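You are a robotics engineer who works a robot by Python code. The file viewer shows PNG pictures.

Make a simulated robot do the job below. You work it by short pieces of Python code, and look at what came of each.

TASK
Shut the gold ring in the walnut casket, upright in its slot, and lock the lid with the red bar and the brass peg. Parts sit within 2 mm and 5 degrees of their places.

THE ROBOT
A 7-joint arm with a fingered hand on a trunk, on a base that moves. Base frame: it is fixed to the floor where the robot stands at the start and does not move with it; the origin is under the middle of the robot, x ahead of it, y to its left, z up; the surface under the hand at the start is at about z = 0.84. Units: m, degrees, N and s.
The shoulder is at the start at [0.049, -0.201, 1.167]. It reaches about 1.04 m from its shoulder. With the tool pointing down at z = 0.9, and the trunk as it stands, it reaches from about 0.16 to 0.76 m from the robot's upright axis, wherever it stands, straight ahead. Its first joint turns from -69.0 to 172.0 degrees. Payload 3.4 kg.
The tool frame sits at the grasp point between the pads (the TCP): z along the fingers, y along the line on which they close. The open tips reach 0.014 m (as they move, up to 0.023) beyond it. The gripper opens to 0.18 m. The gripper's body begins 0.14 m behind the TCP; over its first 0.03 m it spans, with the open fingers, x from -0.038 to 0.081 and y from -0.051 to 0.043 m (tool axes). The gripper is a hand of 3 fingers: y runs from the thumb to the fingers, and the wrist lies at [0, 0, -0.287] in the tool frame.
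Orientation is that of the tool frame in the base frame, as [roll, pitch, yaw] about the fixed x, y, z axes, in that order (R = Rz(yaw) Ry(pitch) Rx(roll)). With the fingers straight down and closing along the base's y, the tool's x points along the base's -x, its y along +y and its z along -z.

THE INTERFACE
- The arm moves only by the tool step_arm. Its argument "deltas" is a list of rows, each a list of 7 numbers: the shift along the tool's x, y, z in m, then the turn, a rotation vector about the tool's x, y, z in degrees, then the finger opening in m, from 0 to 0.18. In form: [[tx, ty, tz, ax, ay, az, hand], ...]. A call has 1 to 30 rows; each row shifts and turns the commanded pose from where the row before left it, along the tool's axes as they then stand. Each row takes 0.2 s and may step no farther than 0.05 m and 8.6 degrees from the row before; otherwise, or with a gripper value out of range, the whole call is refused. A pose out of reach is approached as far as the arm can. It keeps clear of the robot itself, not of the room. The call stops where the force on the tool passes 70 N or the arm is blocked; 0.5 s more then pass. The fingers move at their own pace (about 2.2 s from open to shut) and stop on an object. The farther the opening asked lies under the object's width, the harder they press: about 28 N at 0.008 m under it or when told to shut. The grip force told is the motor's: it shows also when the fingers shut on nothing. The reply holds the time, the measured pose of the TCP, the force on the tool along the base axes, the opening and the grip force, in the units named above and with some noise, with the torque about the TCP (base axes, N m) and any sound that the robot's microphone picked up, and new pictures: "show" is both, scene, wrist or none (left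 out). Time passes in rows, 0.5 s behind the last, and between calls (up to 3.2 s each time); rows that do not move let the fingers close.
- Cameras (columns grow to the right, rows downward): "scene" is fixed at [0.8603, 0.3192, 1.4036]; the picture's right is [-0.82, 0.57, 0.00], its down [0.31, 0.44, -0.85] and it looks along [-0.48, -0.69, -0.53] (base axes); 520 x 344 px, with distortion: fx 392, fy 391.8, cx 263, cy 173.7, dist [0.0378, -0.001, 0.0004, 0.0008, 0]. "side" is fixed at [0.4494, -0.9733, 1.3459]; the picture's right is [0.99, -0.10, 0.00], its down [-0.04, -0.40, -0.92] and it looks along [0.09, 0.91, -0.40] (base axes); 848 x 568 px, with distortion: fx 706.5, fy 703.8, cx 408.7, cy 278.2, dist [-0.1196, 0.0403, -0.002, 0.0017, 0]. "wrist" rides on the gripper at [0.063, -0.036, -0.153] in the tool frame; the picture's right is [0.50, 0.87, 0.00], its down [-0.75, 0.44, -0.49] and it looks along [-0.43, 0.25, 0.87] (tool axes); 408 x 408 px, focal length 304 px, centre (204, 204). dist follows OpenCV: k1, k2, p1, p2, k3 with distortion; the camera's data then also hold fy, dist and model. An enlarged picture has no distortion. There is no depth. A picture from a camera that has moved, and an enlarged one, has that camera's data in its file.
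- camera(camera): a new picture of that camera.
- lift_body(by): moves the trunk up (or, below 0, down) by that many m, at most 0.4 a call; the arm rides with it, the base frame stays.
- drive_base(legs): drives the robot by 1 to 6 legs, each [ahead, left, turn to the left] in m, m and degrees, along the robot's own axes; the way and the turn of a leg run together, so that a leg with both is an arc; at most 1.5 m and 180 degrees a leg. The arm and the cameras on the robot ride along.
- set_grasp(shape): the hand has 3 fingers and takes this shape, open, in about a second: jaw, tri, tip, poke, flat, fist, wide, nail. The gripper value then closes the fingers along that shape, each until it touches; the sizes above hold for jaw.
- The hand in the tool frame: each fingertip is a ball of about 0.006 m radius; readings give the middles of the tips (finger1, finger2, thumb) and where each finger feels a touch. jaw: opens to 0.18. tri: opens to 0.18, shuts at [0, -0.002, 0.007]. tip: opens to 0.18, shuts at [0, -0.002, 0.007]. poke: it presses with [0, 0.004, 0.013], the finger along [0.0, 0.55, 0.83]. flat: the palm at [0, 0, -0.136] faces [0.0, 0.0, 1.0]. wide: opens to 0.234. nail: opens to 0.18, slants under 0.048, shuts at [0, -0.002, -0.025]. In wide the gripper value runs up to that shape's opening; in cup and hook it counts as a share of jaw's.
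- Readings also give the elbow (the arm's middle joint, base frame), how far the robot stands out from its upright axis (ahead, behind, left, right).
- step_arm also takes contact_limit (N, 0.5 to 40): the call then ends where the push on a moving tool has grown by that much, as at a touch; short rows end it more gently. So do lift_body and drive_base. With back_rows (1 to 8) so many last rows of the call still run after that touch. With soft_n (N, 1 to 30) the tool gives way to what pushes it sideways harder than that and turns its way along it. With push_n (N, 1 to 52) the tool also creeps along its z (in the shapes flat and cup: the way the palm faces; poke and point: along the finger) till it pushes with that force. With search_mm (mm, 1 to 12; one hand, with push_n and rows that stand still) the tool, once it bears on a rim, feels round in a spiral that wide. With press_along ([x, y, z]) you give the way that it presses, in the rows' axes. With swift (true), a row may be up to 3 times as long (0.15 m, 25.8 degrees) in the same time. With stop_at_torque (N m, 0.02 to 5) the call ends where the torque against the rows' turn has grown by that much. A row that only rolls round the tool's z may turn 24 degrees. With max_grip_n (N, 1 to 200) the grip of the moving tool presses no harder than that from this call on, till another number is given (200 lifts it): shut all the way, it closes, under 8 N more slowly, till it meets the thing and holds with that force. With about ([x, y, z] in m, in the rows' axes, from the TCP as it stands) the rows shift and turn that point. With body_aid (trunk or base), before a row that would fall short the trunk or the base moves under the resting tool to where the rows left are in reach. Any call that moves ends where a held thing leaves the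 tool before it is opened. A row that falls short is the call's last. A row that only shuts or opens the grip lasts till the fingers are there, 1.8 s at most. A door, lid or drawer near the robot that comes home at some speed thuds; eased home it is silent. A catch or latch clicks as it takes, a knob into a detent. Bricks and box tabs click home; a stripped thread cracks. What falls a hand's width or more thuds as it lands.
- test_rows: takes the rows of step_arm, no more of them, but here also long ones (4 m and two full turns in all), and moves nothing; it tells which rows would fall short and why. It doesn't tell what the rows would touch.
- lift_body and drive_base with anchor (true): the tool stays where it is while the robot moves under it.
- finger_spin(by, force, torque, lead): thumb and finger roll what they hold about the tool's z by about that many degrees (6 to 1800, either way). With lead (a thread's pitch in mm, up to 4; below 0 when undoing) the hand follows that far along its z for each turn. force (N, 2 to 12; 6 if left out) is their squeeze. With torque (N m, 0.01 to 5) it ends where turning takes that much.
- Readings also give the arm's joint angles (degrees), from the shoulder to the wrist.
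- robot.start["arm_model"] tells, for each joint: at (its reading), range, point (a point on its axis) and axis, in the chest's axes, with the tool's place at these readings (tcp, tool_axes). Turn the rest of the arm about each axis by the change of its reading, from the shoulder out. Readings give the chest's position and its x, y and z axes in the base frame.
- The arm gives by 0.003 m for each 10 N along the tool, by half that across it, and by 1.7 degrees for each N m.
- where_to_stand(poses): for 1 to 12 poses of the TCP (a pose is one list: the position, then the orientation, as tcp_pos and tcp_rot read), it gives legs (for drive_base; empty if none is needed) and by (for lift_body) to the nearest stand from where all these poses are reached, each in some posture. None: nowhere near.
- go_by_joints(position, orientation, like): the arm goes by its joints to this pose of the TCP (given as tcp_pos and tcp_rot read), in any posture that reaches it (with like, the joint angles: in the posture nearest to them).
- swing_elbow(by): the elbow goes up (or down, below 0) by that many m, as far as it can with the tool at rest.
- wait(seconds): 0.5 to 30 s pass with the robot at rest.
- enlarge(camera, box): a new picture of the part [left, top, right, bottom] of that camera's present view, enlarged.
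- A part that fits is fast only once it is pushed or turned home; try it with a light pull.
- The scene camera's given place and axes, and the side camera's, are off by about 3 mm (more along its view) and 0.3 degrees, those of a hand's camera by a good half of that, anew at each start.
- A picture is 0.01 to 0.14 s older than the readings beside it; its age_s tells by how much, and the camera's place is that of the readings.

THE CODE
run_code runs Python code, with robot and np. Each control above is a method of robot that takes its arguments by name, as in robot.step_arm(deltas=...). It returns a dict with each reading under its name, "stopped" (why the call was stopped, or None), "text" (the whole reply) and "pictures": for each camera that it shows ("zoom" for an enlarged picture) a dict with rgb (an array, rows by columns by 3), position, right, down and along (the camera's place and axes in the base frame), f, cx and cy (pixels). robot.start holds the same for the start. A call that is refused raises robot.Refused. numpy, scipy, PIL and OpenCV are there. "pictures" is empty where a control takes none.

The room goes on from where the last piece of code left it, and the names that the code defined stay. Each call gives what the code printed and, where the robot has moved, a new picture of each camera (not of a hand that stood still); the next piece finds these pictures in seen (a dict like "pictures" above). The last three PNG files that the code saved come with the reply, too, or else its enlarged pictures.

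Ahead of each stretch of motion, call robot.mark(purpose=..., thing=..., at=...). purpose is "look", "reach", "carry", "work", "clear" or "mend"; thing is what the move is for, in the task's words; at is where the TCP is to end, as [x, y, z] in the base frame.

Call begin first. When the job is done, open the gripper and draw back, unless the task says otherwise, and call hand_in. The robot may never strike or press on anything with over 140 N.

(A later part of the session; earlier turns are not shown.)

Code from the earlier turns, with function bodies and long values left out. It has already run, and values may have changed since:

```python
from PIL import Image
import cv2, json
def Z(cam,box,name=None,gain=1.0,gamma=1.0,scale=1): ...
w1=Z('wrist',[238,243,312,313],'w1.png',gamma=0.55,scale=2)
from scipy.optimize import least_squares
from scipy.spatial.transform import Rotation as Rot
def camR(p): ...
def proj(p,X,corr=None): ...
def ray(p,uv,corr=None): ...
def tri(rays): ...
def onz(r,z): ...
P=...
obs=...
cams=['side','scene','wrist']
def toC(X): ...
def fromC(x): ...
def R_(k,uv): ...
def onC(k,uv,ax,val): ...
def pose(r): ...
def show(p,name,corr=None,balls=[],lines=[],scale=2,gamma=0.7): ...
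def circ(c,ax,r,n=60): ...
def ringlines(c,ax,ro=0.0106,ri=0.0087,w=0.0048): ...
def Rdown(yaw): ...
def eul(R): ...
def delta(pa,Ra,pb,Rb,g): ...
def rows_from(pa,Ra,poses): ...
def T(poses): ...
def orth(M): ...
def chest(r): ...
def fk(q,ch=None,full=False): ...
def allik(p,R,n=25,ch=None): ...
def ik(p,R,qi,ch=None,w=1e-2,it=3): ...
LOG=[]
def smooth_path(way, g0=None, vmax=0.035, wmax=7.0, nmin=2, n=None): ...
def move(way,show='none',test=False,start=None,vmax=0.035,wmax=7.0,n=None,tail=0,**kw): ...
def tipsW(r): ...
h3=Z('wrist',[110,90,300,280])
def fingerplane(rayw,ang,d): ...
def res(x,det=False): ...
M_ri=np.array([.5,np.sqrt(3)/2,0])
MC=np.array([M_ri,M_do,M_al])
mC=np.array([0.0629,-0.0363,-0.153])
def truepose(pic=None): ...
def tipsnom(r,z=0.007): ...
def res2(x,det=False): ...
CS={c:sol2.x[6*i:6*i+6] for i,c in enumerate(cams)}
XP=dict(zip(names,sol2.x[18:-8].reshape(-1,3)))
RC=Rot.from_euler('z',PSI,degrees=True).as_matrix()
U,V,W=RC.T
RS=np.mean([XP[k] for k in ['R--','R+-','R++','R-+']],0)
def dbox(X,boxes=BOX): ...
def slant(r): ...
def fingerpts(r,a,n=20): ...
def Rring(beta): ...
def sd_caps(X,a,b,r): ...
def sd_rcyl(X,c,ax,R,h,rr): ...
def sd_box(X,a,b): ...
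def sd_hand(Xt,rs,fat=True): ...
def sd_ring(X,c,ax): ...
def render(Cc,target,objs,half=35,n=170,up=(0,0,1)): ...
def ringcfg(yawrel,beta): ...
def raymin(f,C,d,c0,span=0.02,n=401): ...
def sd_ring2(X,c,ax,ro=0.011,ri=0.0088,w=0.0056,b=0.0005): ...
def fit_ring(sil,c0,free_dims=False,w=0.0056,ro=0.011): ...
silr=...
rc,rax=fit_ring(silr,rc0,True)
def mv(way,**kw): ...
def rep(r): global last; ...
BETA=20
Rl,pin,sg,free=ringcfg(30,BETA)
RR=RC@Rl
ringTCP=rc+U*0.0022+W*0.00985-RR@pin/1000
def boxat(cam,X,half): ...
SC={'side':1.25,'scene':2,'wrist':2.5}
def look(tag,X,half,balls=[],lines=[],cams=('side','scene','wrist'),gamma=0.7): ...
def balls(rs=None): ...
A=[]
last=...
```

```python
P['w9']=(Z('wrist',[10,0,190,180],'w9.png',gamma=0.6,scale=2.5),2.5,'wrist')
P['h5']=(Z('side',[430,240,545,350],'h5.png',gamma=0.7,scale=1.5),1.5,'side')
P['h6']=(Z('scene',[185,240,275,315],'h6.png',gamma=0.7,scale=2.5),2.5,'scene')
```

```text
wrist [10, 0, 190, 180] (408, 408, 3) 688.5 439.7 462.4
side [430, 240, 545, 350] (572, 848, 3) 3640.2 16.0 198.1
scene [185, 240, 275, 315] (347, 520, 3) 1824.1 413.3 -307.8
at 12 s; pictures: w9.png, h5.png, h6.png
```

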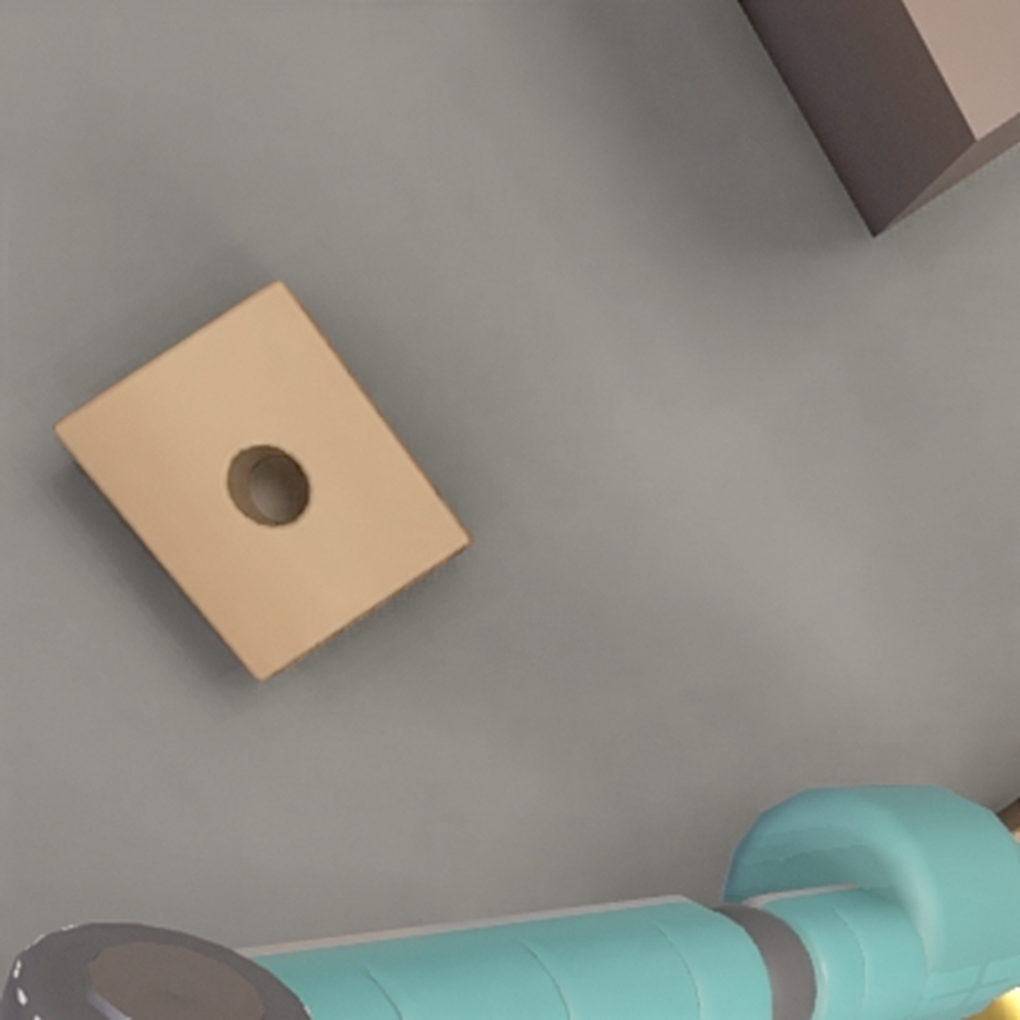

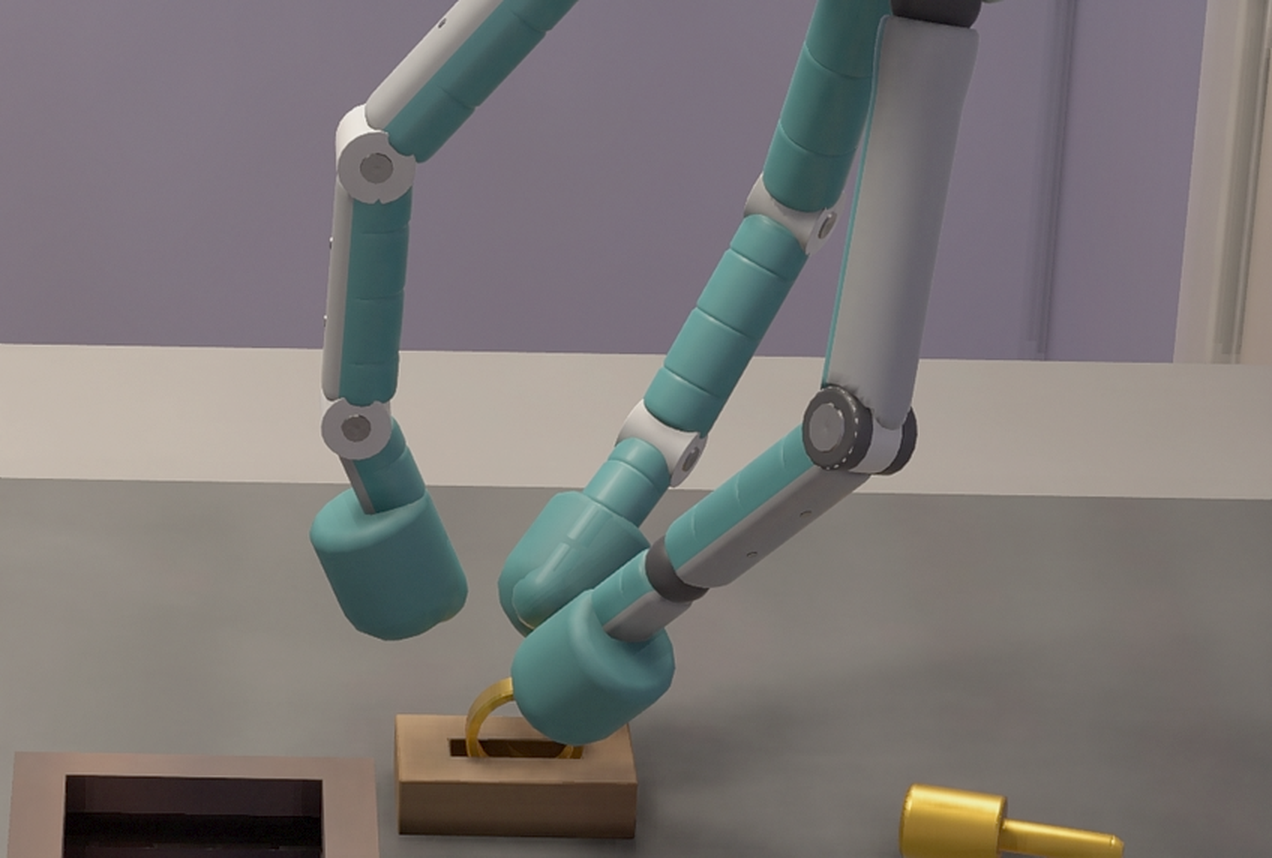

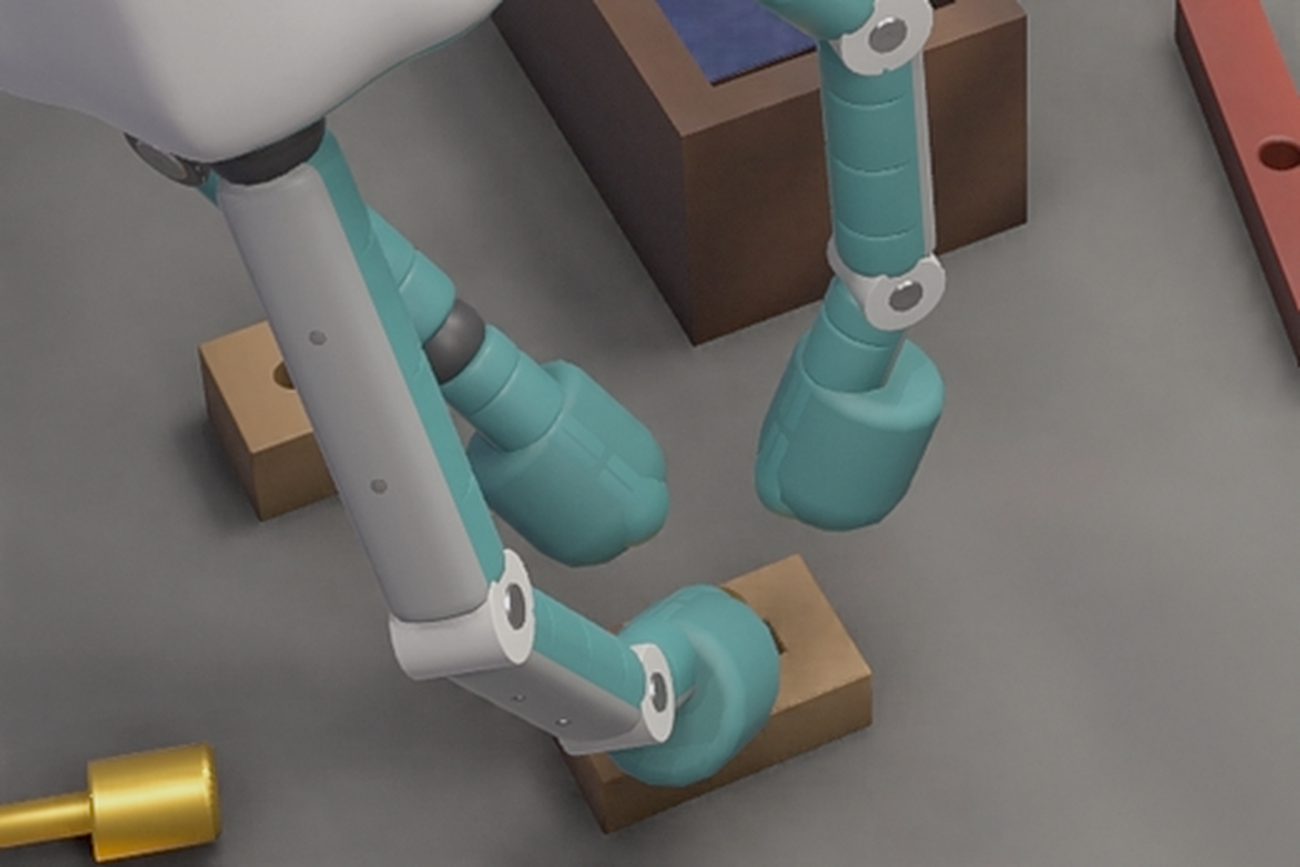

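```python
obs['T++']['w9']=(975,141); obs['B++']['w9']=(875,238)
for n,uv in {'S--':(280,280),'S+-':(54,428),'S++':(262,683),'S-+':(473,542),'Sh':(269,486)}.items(): obs[n]['w9']=uv
obs['R++']['awr']=(274,857); obs['Q-']=dict(w7=(490,360),awr=(647,221)); obs['Q+']=dict(w7=(603,420),awr=(724,340),c5=(655,309))
P['h3']=(h3,2.5,'wrist')
names=list(obs)
STN={k:0 for k in ['w1','w2','w3','w4']}; STN.update({k:1 for k in ['w6','w7','w8','h1','h2','h3','h4']}); STN.update({k:2 for k in ['w9','awr','h5','h6','asi','asc']})
stR=[truepose(w1)[1],truepose(h3)[1],truepose(P['w9'][0])[1]]
stP=[np.array(robot.start['tcp_pos']),np.array([0.63535,-0.07975,0.9042]),np.array(last['tcp_pos'])]
stC=[truepose(w1)[0],truepose(h3)[0],(truepose(P['w9'][0])[0]+truepose(P['awr'][0])[0])/2]
def withpose(p,pt,Rt):
    Rc=MC@Rt.T
    return dict(p,position=pt+Rt@mC,right=Rc[0],down=Rc[1],along=Rc[2])
sil=[('h4',2,[(298,400),(293,435),(275,473),(245,504),(215,522)]),('h4',0,[(688,400),(695,450),(715,483),(750,511),(790,525)]),('h4',1,[(500,758),(450,770),(550,770)]),
 ('h1',0,[(562,455),(557,475),(545,489)]),('h2',2,[(578,442),(600,436),(617,420)]),('h2',0,[(707,490),(712,515),(722,531),(714,468)]),
 ('awr',2,[(521,370),(516,415),(495,457),(465,485)]),('awr',0,[(846,375),(852,425),(875,465),(910,497),(960,517)]),('awr',1,[(683,702),(630,712),(735,712)]),
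 ('asi',0,[(387,150),(378,183),(355,207)]),('asi',1,[(492,170),(505,210),(535,231)]),('asc',2,[(412,115),(398,158),(370,186),(340,197)]),('asc',0,[(586,55),(598,103),(630,131),(665,141)])]
discs=[('h1',30,-1,0,(342,245)),('h1',150,1,0,(922,254)),('h2',30,1,0,(945,388)),('h2',150,-1,0,(456,579)),('h3',30,-1,0,(948,303)),('h2',30,1,1,(1063,121)),('h2',150,-1,1,(357,380)),
 ('h5',30,-1,0,(355,428)),('h5',150,1,0,(691,459)),('h5',30,-1,1,(376,167)),('h5',150,1,1,(828,224)),('h6',30,1,0,(905,294)),('h6',150,-1,0,(658,690)),('h6',30,1,1,(888,34)),('h6',150,-1,1,(515,604))]
def unpack(x):
    cs={c:x[6*i:6*i+6] for i,c in enumerate(cams)}
    st=[(stP[i]+x[18+6*i:21+6*i],Rot.from_rotvec(x[21+6*i:24+6*i]).as_matrix()@stR[i]) for i in range(3)]
    return cs,st,x[36:49],x[49:].reshape(-1,3)
def res3(x,det=False):
    cs,st,y,X=unpack(x); r=[]
    pc={k:(withpose(P[k][0],*st[STN[k]]) if P[k][2]=='wrist' else P[k][0]) for k in P if P[k][2]!='wrist' or k in STN}
    by={}
    for i,n in enumerate(names):
        for k,uv in obs[n].items(): by.setdefault(k,[]).append((i,uv))
    for k,l in by.items():
        p=pc[k]; s,c=P[k][1:]; Xi=X[[i for i,_ in l]]
        e=(proj(p,Xi,cs[c])-np.array([uv for _,uv in l])/s)/p['f']*np.linalg.norm(Xi-p['position'],axis=1)[:,None]
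        if det: print(k,np.sqrt((e**2).mean()).round(5)*1000)
        r+=list(e.ravel()/0.00017)
    for k,i,pts in sil:
        p_,R=st[STN[k]]; tw=tipsnom(y[STN[k]])@R.T+p_; s,c=P[k][1:]
        e=[np.linalg.norm(np.cross(tw[i]-C,d))-y[0] for C,d in [ray(pc[k],np.array(uv)/s,cs[c]) for uv in pts]]
        if det: print(k,i,np.round(np.array(e)*1000,2))
        r+=list(np.array(e)/0.0003)
    for k,a,sg_,j,uv in discs:
        p_,R=st[STN[k]]; s,c=P[k][1:]; a=np.radians(a); o=3+4*(STN[k]-1)+2*j
        Xd=p_+R@(y[o]*np.array([np.cos(a),np.sin(a),0])+[0,0,y[o+1]]+sg_*y[11+j]*np.array([-np.sin(a),np.cos(a),0]))
        e=(proj(pc[k],Xd,cs[c])[0]-np.array(uv)/s)/pc[k]['f']*np.linalg.norm(Xd-pc[k]['position'])
        if det: print(k,j,(e*1000).round(2))
        r+=list(e/0.0002)
    for k,uv in [('awr',(684,865)),('awr',(684,980)),('h4',(499,895)),('h4',(499,990))]:
        p_,R=st[STN[k]]; C,d=ray(pc[k],np.array(uv)/2.5,cs['wrist']); e=(R.T@(C+d*0.178-p_))@M_ri
        if det: print('line',round(e*1000,2))
        r.append(e/0.0002)
    for i in range(3):
        r+=list(x[18+6*i:21+6*i]/0.0006)+list((st[i][0]-stC[i])/0.0012)+list(x[21+6*i:24+6*i]/np.radians(0.06))
    for c in cams:
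        k=0.6 if c=='wrist' else 1
        r+=list(cs[c][:3]/(np.array([.002,.002,.004])*k))+list(cs[c][3:]/np.radians(0.25*k))
    r+=[(y[1]-0.0187)/0.0003,(y[2]-0.0152)/0.0003]
    return np.array(r)
X0=np.array([XP[n] if n in XP else onz(R_('w7',obs[n]['w7']),RS[2]) for n in names])
x0=np.r_[np.concatenate([CS[c] for c in cams]),np.zeros(18),0.0063,0.0187,0.0153,0.0436,-0.0225,0.058,-0.071,0.041,-0.022,0.056,-0.071,0.007,0.008,X0.ravel()]
sol3=least_squares(res3,x0,x_scale=0.001,max_nfev=8)
CS,ST,yy,X=unpack(sol3.x); XP=dict(zip(names,X))
for c in cams: print(c,CS[c][:3]*1000,np.degrees(CS[c][3:]))
for i in range(3): print(i,(ST[i][0]-stP[i])*1000,(ST[i][0]-stC[i])*1000,np.degrees(sol3.x[21+6*i:24+6*i]))
print(yy*1000,np.sqrt(np.mean(sol3.fun**2))); res3(sol3.x,True);
```

```text
side [-0.3171  0.6621  3.6138] [ 0.046   0.0203 -0.0348]
scene [ 2.8523 -1.113  -4.2159] [0.0056 0.2653 0.1521]
wrist [-1.5242 -0.1943  2.2733] [0.0864 0.0611 0.1928]
0 [0.2826 0.2037 0.2342] [-0.8026 -0.0237  0.4862] [-0.0178  0.0163  0.0462]
1 [ 0.6539 -0.2415  0.2303] [-0.9367 -0.9586 -1.5483] [ 0.0154  0.0004 -0.0231]
2 [ 0.0792  0.0191 -0.1095] [-1.4393  0.1606 -0.4824] [ 0.0279 -0.0105 -0.0151]
[  6.3968  18.4377  15.4598  43.8587 -22.1411  58.4181 -70.8546  41.9972 -21.12    57.3477 -69.9167   6.8503   7.4282] 0.786007051546765
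s1 0.12999999999999998
c1 0.1
w1 0.12000000000000001
w6 0.13999999999999999
w9 0.13999999999999999
s2 0.09000000000000001
c2 0.11
w2 0.09000000000000001
s3 0.13999999999999999
c3 0.09000000000000001
w3 0.16
w7 0.11
awr 0.12000000000000001
s4 0.12000000000000001
c4 0.08
w4 0.1
c5 0.13999999999999999
h4 2 [-0.69 -0.72 -0.65 -0.45 -0.15]
h4 0 [-0.31 -0.17 -0.13 -0.09  0.01]
h4 1 [-0.27 -0.37 -0.18]
h1 0 [0.2  0.3  0.29]
h2 2 [-0.33  0.16  0.61]
h2 0 [1.   0.76 0.68 0.94]
awr 2 [0.09 0.16 0.13 0.  ]
awr 0 [-0.3  -0.08 -0.02  0.08  0.15]
awr 1 [-0.22 -0.26 -0.11]
asi 0 [0.11 0.2  0.06]
asi 1 [-0.21  0.06 -0.16]
asc 2 [-0.12  0.03  0.11  0.08]
asc 0 [-0.16  0.06 -0.04 -0.07]
h1 0 [-0.    0.11]
h1 0 [ 0.15 -0.13]
h2 0 [ 0.27 -0.01]
h2 0 [-0.42  0.03]
h3 0 [-0.55  0.28]
h2 1 [-0.01 -0.01]
h2 1 [-0.    0.01]
h5 0 [0.11 0.01]
h5 0 [ 0.19 -0.09]
h5 1 [-0.09  0.06]
h5 1 [ 0.02 -0.13]
h6 0 [0.11 0.21]
h6 0 [-0.01  0.05]
h6 1 [-0.05  0.1 ]
h6 1 [-0.01  0.  ]
line 0.23
line 0.21
line 0.12
line 0.1
at 12 s; pictures: none, as the robot has not moved
```

```python
for k in STN:
    if P[k][2]=='wrist': P[k]=(withpose(P[k][0],*ST[STN[k]]),)+P[k][1:]
campose=truepose
def truepose():
    return np.array(last['tcp_pos'],float),campose()[1]
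O=(XP['T-+']+XP['T++']+XP['T--']+XP['T+-'])/4; O[2]-=0.047
vv=(XP['T-+']+XP['T++']-XP['T--']-XP['T+-'])/2; uu=(XP['T++']+XP['T+-']-XP['T--']-XP['T-+'])/2
print(O,np.degrees(np.arctan2(uu[1],uu[0])),np.degrees(np.arctan2(vv[1],vv[0]))-90,np.linalg.norm(uu),np.linalg.norm(vv))
for n in names: print(n,toC(XP[n]).round(2),end='; ')
RS=np.mean([XP[k] for k in ['R--','R+-','R++','R-+']],0); print('\nRS',toC(RS))
silr['awr']=[(595,279),(630,290),(690,390),(680,430),(620,500),(540,560),(440,612),(370,630),(335,622)]
rc,rax=fit_ring(silr,RS+U*0.0017+W*0.003,True); print(rc,toC(rc))
def look(tag,X,half,balls=[],lines=[],cams=('side','scene','wrist'),gamma=0.7,tp=None):
    for c in cams:
        p=robot.enlarge(camera=c,box=boxat(c,X,half))['pictures']['zoom']
        if c=='wrist': p=withpose(p,*(tp or truepose()))
        k=tag+c[:2]; P[k]=(p,SC[c],c)
        show(p,k+'.png',CS[c],balls,lines,SC[c],gamma)
print(toC(ST[2][0]),toC(truepose()[0]))
```

```text
[ 0.5583 -0.1884  0.8491] -7.689478891093335 -7.795584070921194 0.06187910769915963 0.08980978175887123
T-+ [-30.89  44.89  46.98]; T++ [31.04 44.92 47.13]; T-- [-30.99 -44.91  47.  ]; T+- [ 30.84 -44.9   46.89]; B-- [-30.96 -44.48   0.05]; B+- [ 30.84 -44.49  -0.08]; B-+ [-30.9   44.92   0.2 ]; I-+ [-21.66  36.86  47.22]; I++ [22.09 36.82 47.12]; I-- [-22.02 -44.86  46.94]; I+- [ 21.69 -44.92  46.89]; hole [ -0.12 -31.16  28.12]; L-- [ 140.25 -144.85    5.15]; L+- [ 182.49 -172.61    5.29]; L++ [ 217.28 -119.86    5.08]; L-+ [175.2  -92.06   4.95]; K-- [ 163.51 -129.08   23.04]; K+- [ 187.46 -145.28   23.16]; K++ [ 194.07 -135.77   22.72]; K-+ [ 170.18 -119.66   22.79]; S-- [83.27 22.02 15.65]; S+- [106.85  22.05  15.67]; S++ [106.85  47.7   15.82]; S-+ [83.23 47.62 15.73]; Sh [95.1  34.75 15.84]; R-- [ 38.37 102.19  11.8 ];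 R+- [ 81.92 102.24  11.82]; R++ [ 81.93 127.77  11.94]; R-+ [ 38.43 127.69  12.05]; b-- [-88.64  20.13  11.85]; b+- [-75.37  16.86  11.78]; b++ [-53.42 102.7   11.96]; b-+ [-66.69 105.82  11.99]; bh [-71.02  61.15  12.21]; B++ [30.9  44.9   0.43]; Q- [ 47.8  110.97  12.53]; Q+ [ 47.75 118.58  11.99]; 
RS [ 60.1629 114.9736  11.9058]
fit [-0.03 -0.13  0.17  0.41 -0.25 10.91  5.8 ] res [-0.03  0.05  0.04 -0.16 -0.08 -0.11 -0.06 -0.02  0.02 -0.07 -0.02 -0.13  0.05  0.16  0.03 -0.1  -0.19  0.14  0.19  0.26 -0.07 -0.08  0.03 -0.14  0.06 -0.08
  0.04 -0.06  0.01  0.12 -0.43 -0.08  0.1   0.02  0.01  0.1   0.14  0.06  0.01  0.02  0.07 -0.06]
[ 0.6349 -0.0829  0.8642] [ 61.8291 114.8407  15.0754]
[ 60.9314 115.1012  46.2071] [ 60.8555 115.0717  46.3166]
at 12 s; pictures: none, as the robot has not moved
```

```python
PSI=-7.73; RC=Rot.from_euler('z',PSI,degrees=True).as_matrix(); U,V,W=RC.T
RR=RC@Rl
ringTCP=rc+U*0.0022+W*0.00985-RR@pin/1000
print(toC(ringTCP))
r=mv([(ringTCP,RR,0.018)],start=(ST[2][0],truepose()[1]),n=4,tail=1,contact_limit=3)
look('a',rc+W*0.006,0.025,balls(0.0154),ringlines(rc,V,0.0109,0.0087,0.0056))
```

```text
[ 61.3358 114.873   33.3331]
time: 13.0
tcp_pos: [0.6344, -0.0824, 0.8819]
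tcp_rot: [169.7, -17.2, -155.9]
ft_force: [0.9, -0.1, 0.7]
wrist_torque: [0.01, 0.0, 0.0]
gripper_width: 0.0182
gripper_force: 0.0
fingertips: [[0.0129, 0.0082, 0.0063], [-0.0134, 0.0083, 0.0066], [-0.0001, -0.0144, 0.0069]]
joint angles: [94.1, 17.1, -90.7, 44.2, -79.0, 104.5, 95.9]
joints allow a turn about the tool's z of: [80.0, -260.0]
true [ 61.18 115.26  32.82] err mm [-0.16  0.38 -0.52] err deg [-0.08 -0.01  0.21]
at 13 s; pictures: scene, wrist, side, asi.png, asc.png, awr.png
```

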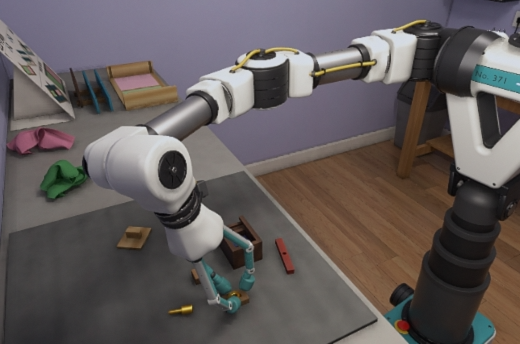

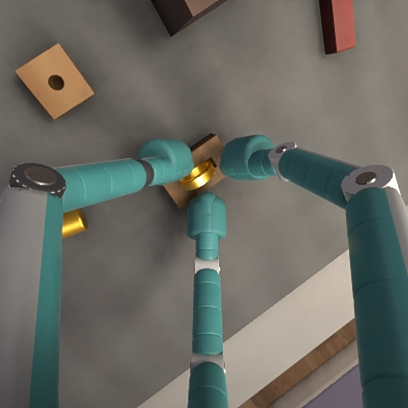

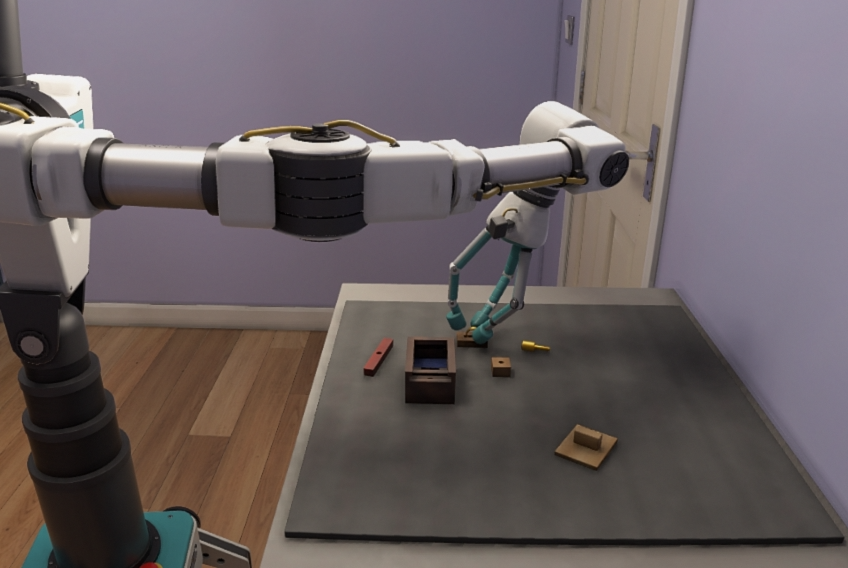

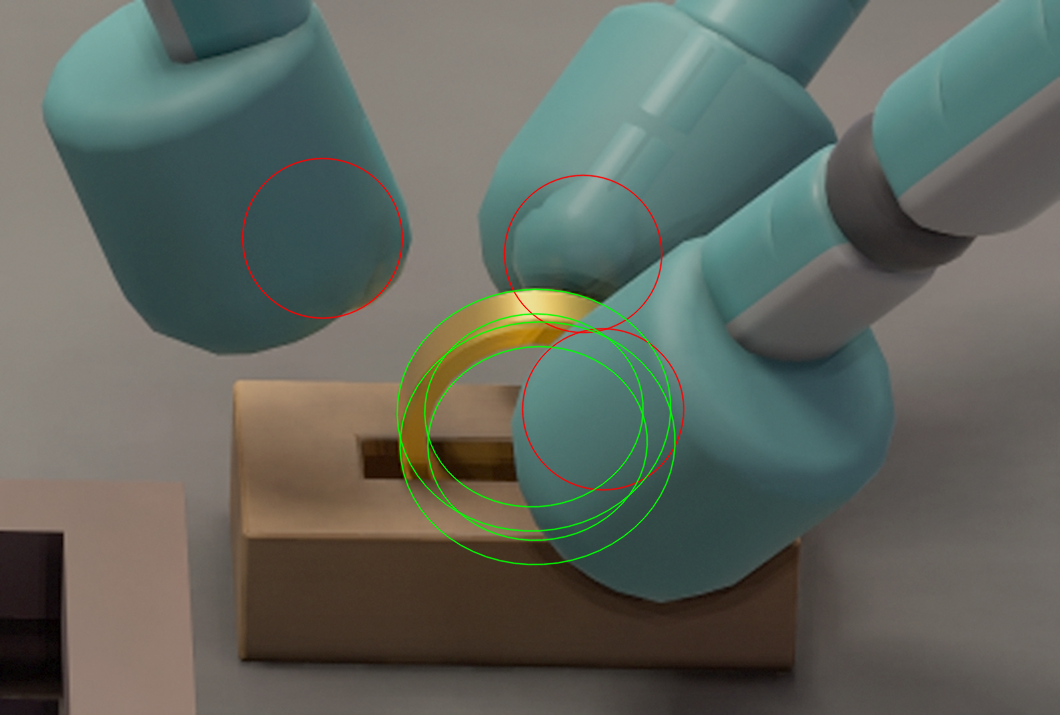

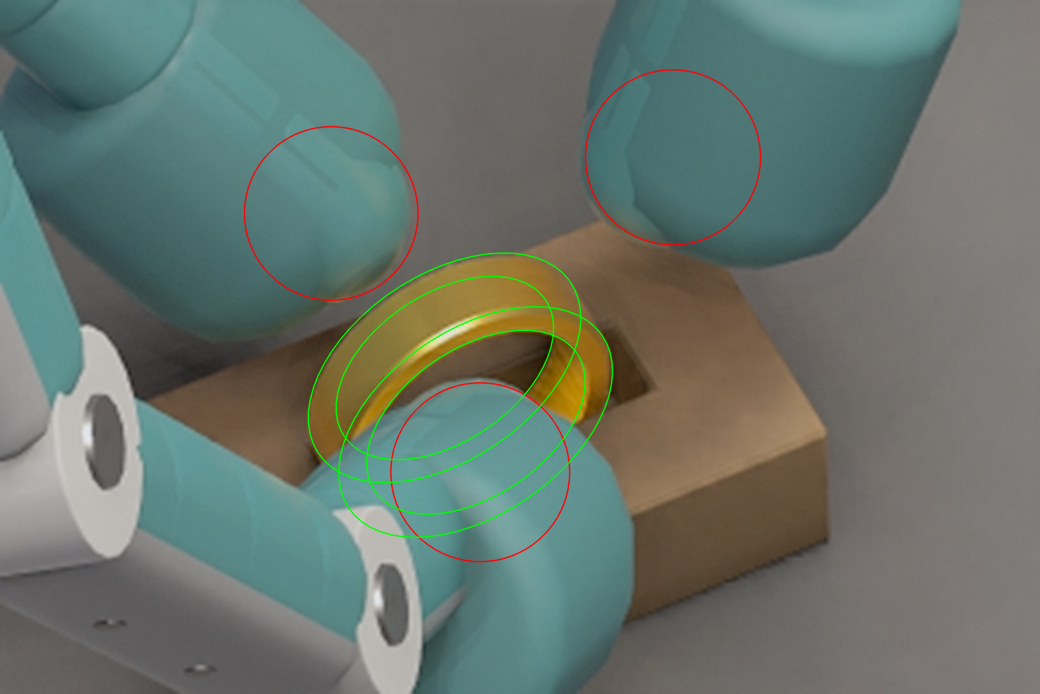

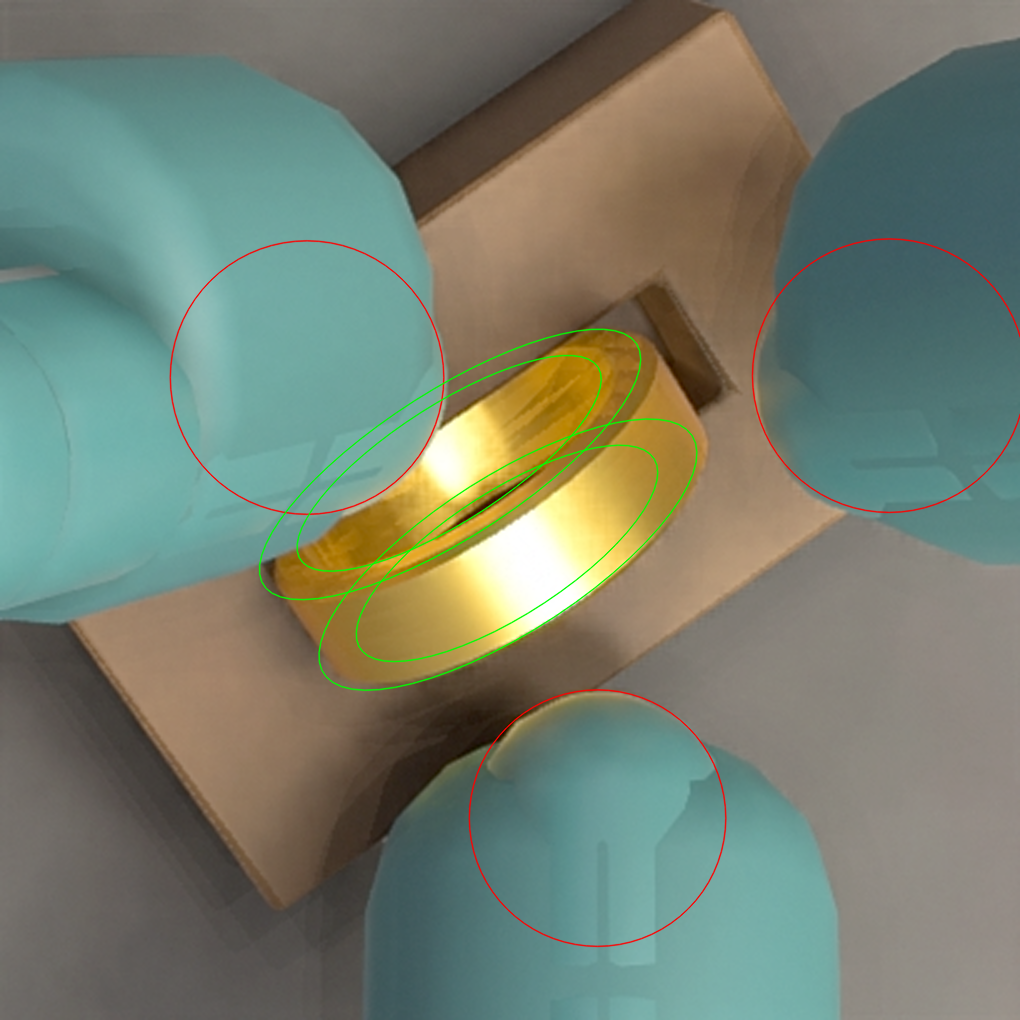

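```python
from scipy.ndimage import map_coordinates, gaussian_filter
def rect(u0,u1,v0,v1,z): 
    c=[(u0,v0,z),(u1,v0,z),(u1,v1,z),(u0,v1,z)]; return [(c[i],c[(i+1)%4]) for i in range(4)]
def boxedges(a,b,bottom=True):
    e=rect(a[0],b[0],a[1],b[1],b[2])+[((x,y,a[2]),(x,y,b[2])) for x in(a[0],b[0]) for y in(a[1],b[1])]
    return e+(rect(a[0],b[0],a[1],b[1],a[2]) if bottom else [])
HU,HV,IU=30.93,44.9,21.87
CE=[((-HU,-HV,47),(-HU,HV,47)),((HU,-HV,47),(HU,HV,47)),((-HU,HV,47),(HU,HV,47)),((-IU,-HV,47),(-IU,36.84,47)),((IU,-HV,47),(IU,36.84,47)),((-IU,36.84,47),(IU,36.84,47)),
    ((-HU,-HV,47),(-IU,-HV,47)),((HU,-HV,47),(IU,-HV,47))]+[((x,y,1),(x,y,47)) for x in(-HU,HU) for y in(-HV,HV)]
SE=rect(83.2,106.9,22.0,47.7,15.75); RE=rect(38.35,81.95,102.2,127.75,11.9)
OCC=[((-HU,-HV,0),(-IU,HV,47)),((IU,-HV,0),(HU,HV,47)),((-HU,36.84,0),(HU,HV,47)),((-HU,-23.6,0),(HU,-16.6,33)),((-HU,-HV,0),(HU,-38.3,33)),((-HU,-HV,0),(HU,-20,28.2)),((-HU,-HV,0),(HU,HV,18.4)),((83.2,22,0),(106.9,47.7,15.7)),((38.35,102.2,0),(81.95,127.75,11.9))]
def visible(Xc,Cc,boxes,tp=None,rs=None,eps=0.25):
    d=Cc-Xc; L=np.linalg.norm(d,axis=1); d=d/L[:,None]; vis=np.ones(len(Xc),bool)
    for a,b in boxes:
        a=np.array(a)+eps;b=np.array(b)-eps
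        t1=(a-Xc)/(d+1e-12);t2=(b-Xc)/(d+1e-12); tn=np.minimum(t1,t2).max(1); tf=np.maximum(t1,t2).min(1)
        vis&=~((tf>tn)&(tf>0))
    if tp is not None:
        t=np.arange(0,160,2.)[None,:,None]; S=(Xc[:,None]+d[:,None]*t-toC(tp[0]))@(RC.T@tp[1])
        vis&=sd_hand(S,rs).min(1)>2.0
    return vis
def samples(edges,step=1.5,trim=1.2):
    X=[];Tn=[];I=[]
    for i,(a,b) in enumerate(edges):
        a=np.array(a,float);b=np.array(b,float);L=np.linalg.norm(b-a); tr=min(trim,L*.3)
        for t in np.linspace(tr,L-tr,max(2,int(L/step))): X.append(a+(b-a)*t/L);Tn.append((b-a)/L);I.append(i)
    return np.array(X),np.array(Tn),np.array(I)
def fC(Xc): return O+np.atleast_2d(Xc)@RC.T/1000
def findedges(p,cam,Xc,Tn,rng_mm=1.2,sig=0.7,thr=0.02):
    uv=proj(p,fC(Xc),CS[cam]); t=proj(p,fC(Xc+Tn*0.1),CS[cam])-uv; t/=np.linalg.norm(t,axis=1)[:,None]+1e-12; n=np.c_[-t[:,1],t[:,0]]
    mmpp=((fC(Xc)-p['position'])@p['along'])/p['f']*1000
    im=(p['rgb']/255.)**0.6; H,Wd=im.shape[:2]
    sg=max(sig,0.12/np.median(mmpp)); im=np.stack([gaussian_filter(im[...,c],sg) for c in range(3)],-1)
    s=np.linspace(-1,1,41); off=s[None,:]*(rng_mm/mmpp)[:,None]
    def samp(o):
        q=uv[:,None]+o[...,None]*n[:,None]-0.5
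        return np.mean([np.stack([map_coordinates(im[...,c],[q[...,1]+k*t[:,None,1],q[...,0]+k*t[:,None,0]],order=1,mode='nearest') for c in range(3)],-1) for k in(-sg*1.5,0,sg*1.5)],0)
    g=np.linalg.norm(samp(off+sg)-samp(off-sg),axis=-1)
    k=g.argmax(1); ii=np.arange(len(k)); ok=(k>1)&(k<39)&(g[ii,k]>thr)&(uv[:,0]>5)&(uv[:,0]<Wd-5)&(uv[:,1]>5)&(uv[:,1]<H-5)
    w=np.clip(g-0.8*g[ii,k][:,None],0,None)*(np.abs(np.arange(41)[None]-k[:,None])<9); o=(w*off).sum(1)/(w.sum(1)+1e-12)
    return uv+o[:,None]*n,n,mmpp,ok
def tiprs(): return [np.hypot(t[0],t[1])*1000 for t in last['fingertips']]
def locate(edges=None,boxes=None,p=None,verbose=True,save=None):
    edges=edges or CE+SE+RE; boxes=boxes or OCC
    p=p or robot.camera(camera='wrist')['pictures']['wrist']
    p0,R0=truepose(); Xc,Tn,I=samples(edges)
    vis=visible(Xc,toC(p0+R0@mC),boxes,(p0,R0),tiprs()); Xc,Tn,I=Xc[vis],Tn[vis],I[vis]
    x=np.zeros(6); tp=lambda x:(p0+RC@x[:3]/1000,Rot.from_rotvec(RC@x[3:],degrees=True).as_matrix()@R0)
    for rg in (1.8,1.2,0.9):
        q,n,mm,ok=findedges(withpose(p,*tp(x)),'wrist',Xc,Tn,rg)
        def f(x): return np.r_[(((proj(withpose(p,*tp(x)),fC(Xc[ok]),CS['wrist'])-q[ok])*n[ok]).sum(1)*mm[ok])/0.3,x[:3]/0.5,x[3:]/0.03]
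        s=least_squares(f,x,loss='soft_l1',f_scale=1); x=s.x
    if verbose: print('locate n',ok.sum(),'dx',x.round(2),'rms mm',(np.sqrt(np.mean(s.fun[:-6]**2))*.3).round(3),'tcp',toC(tp(x)[0]).round(2))
    if save:
        im=cv2.resize(p['rgb'],None,fx=2.5,fy=2.5,interpolation=cv2.INTER_CUBIC)
        for a in q[ok]: cv2.circle(im,tuple((a*2.5).astype(int)),1,(255,0,0),-1)
        Image.fromarray(im).save(save)
    return tp(x)
tp=locate(save='o1.png'); print(toC(ringTCP))
look('a',rc+W*0.006,0.025,[(x,0.00635) for x in tipsnom(0.0154)@tp[1].T+tp[0]],ringlines(rc,V,0.0109,0.0087,0.0056),tp=tp,cams=('wrist','side'))
```

```text
locate n 132 dx [ 0.56 -0.23  0.26  0.    0.    0.02] rms mm 0.151 tcp [ 61.74 115.03  33.08]
[ 61.3358 114.873   33.3331]
at 13 s; pictures: o1.png, awr.png, asi.png
```

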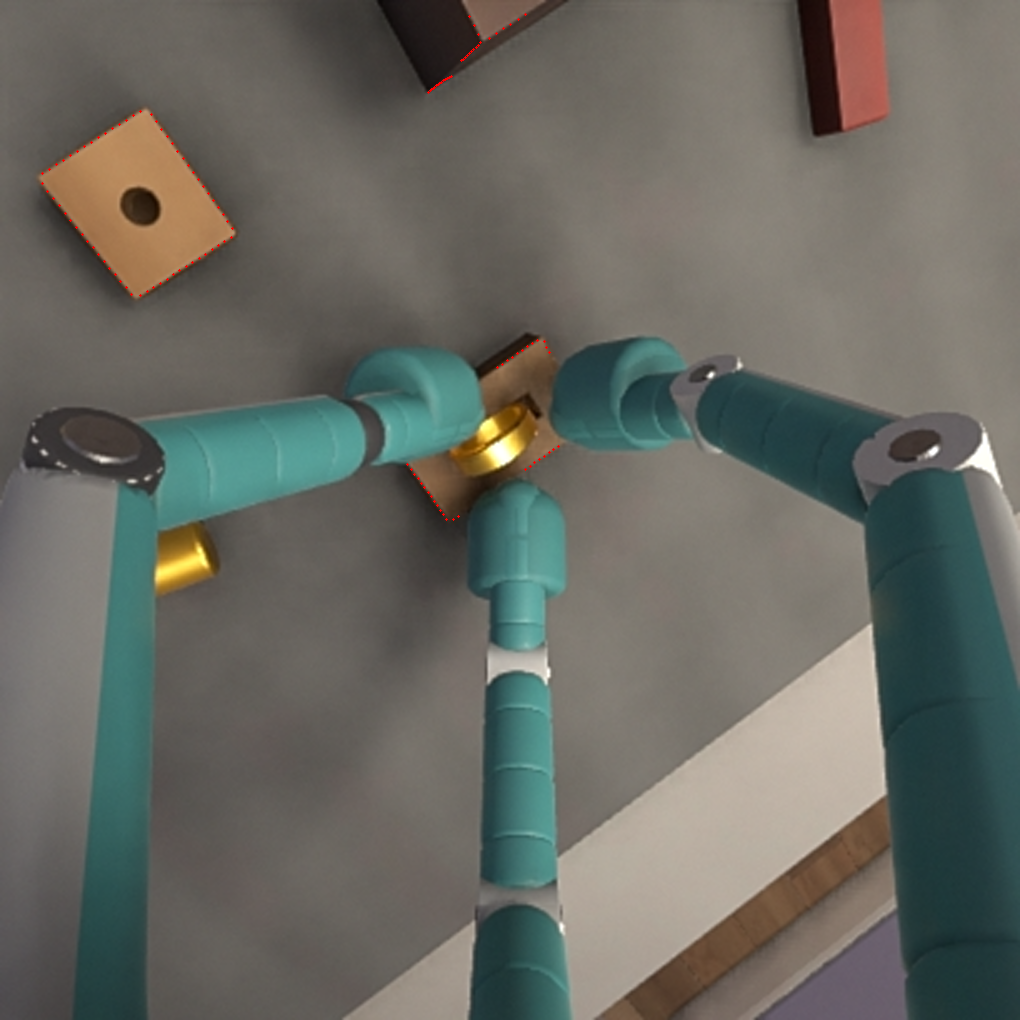

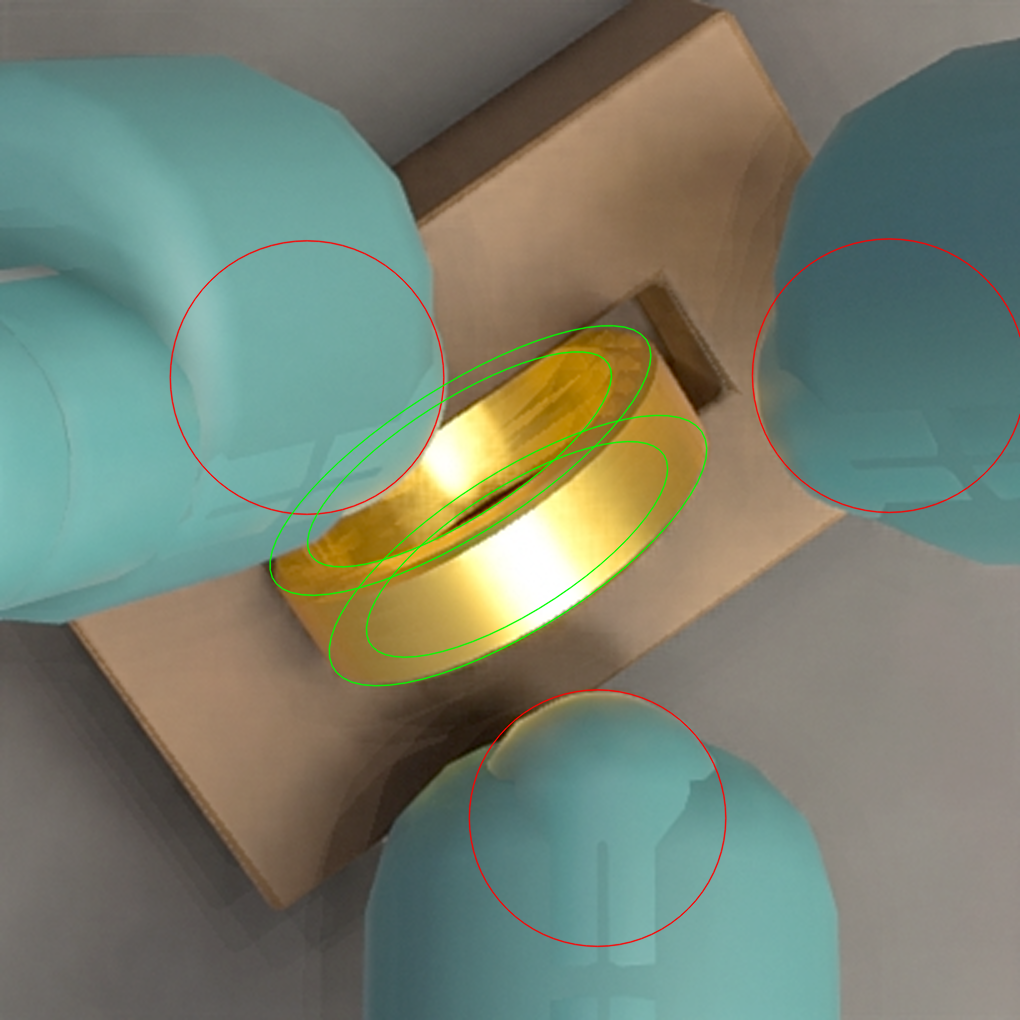

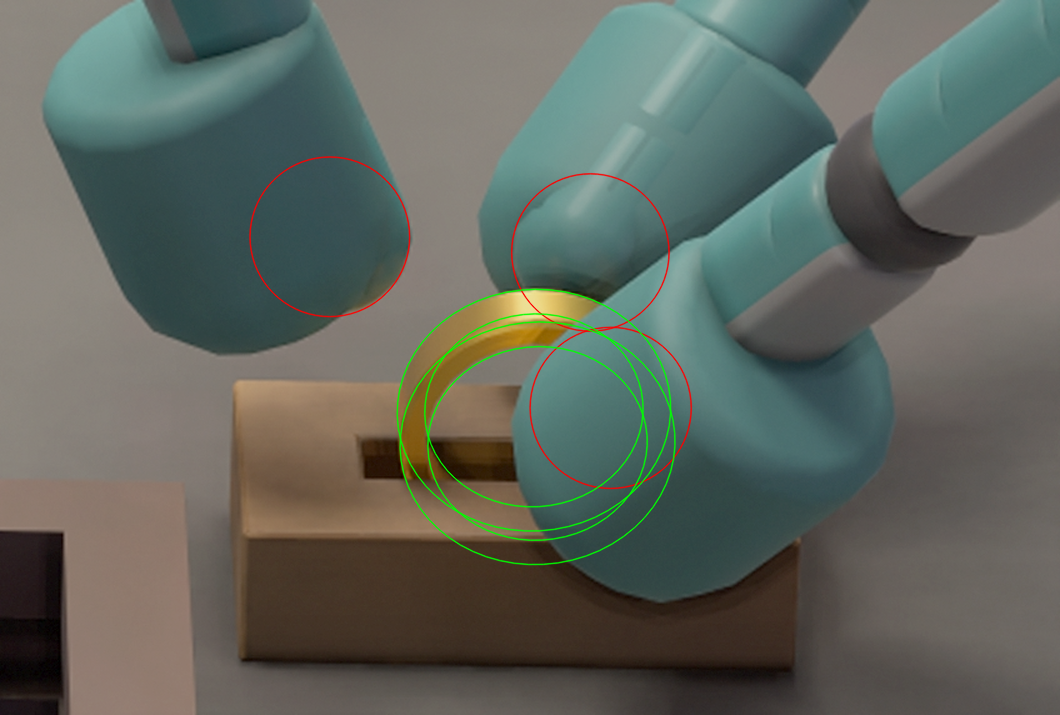

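```python
d=tp[1].T@(RC@np.array([-0.3,-0.15,0.35])/1000)
rows=[[*map(float,d),0,0,0,0.018]]+[[0,0,0,0,0,0,0.004]]*3
r=rep(robot.step_arm(deltas=rows,max_grip_n=5))
tp=locate()
look('a',rc+W*0.006,0.025,[(x,0.00635) for x in np.array(last['fingertips'])@tp[1].T+tp[0]],ringlines(rc,V,0.0109,0.0087,0.0056),tp=tp)
```

```text
time: 14.7
tcp_pos: [0.6355, -0.0832, 0.8825]
tcp_rot: [169.7, -17.2, -155.8]
ft_force: [-1.3, -0.6, 1.0]
mean force: [-0.37, 0.04, 0.14]
wrist_torque: [0.0, 0.02, -0.02]
gripper_width: 0.0055
gripper_force: 3.8
fingertips: [[0.0038, 0.002, 0.0045], [-0.0069, 0.0048, 0.0079], [-0.0004, -0.008, 0.0071]]
touch: [[0.0011, 0.0014, 0.0089], [-0.0051, 0.0019, 0.0066], [-0.003, -0.0034, 0.0064]]
joint angles: [94.1, 17.1, -90.7, 44.3, -79.0, 104.5, 95.9]
joints allow a turn about the tool's z of: [80.0, -260.0]
locate n 118 dx [-0.95  0.38  0.21  0.    0.    0.  ] rms mm 0.193 tcp [ 61.42 114.99  33.63]
at 15 s; pictures: scene, wrist, side, asi.png, asc.png, awr.png
```

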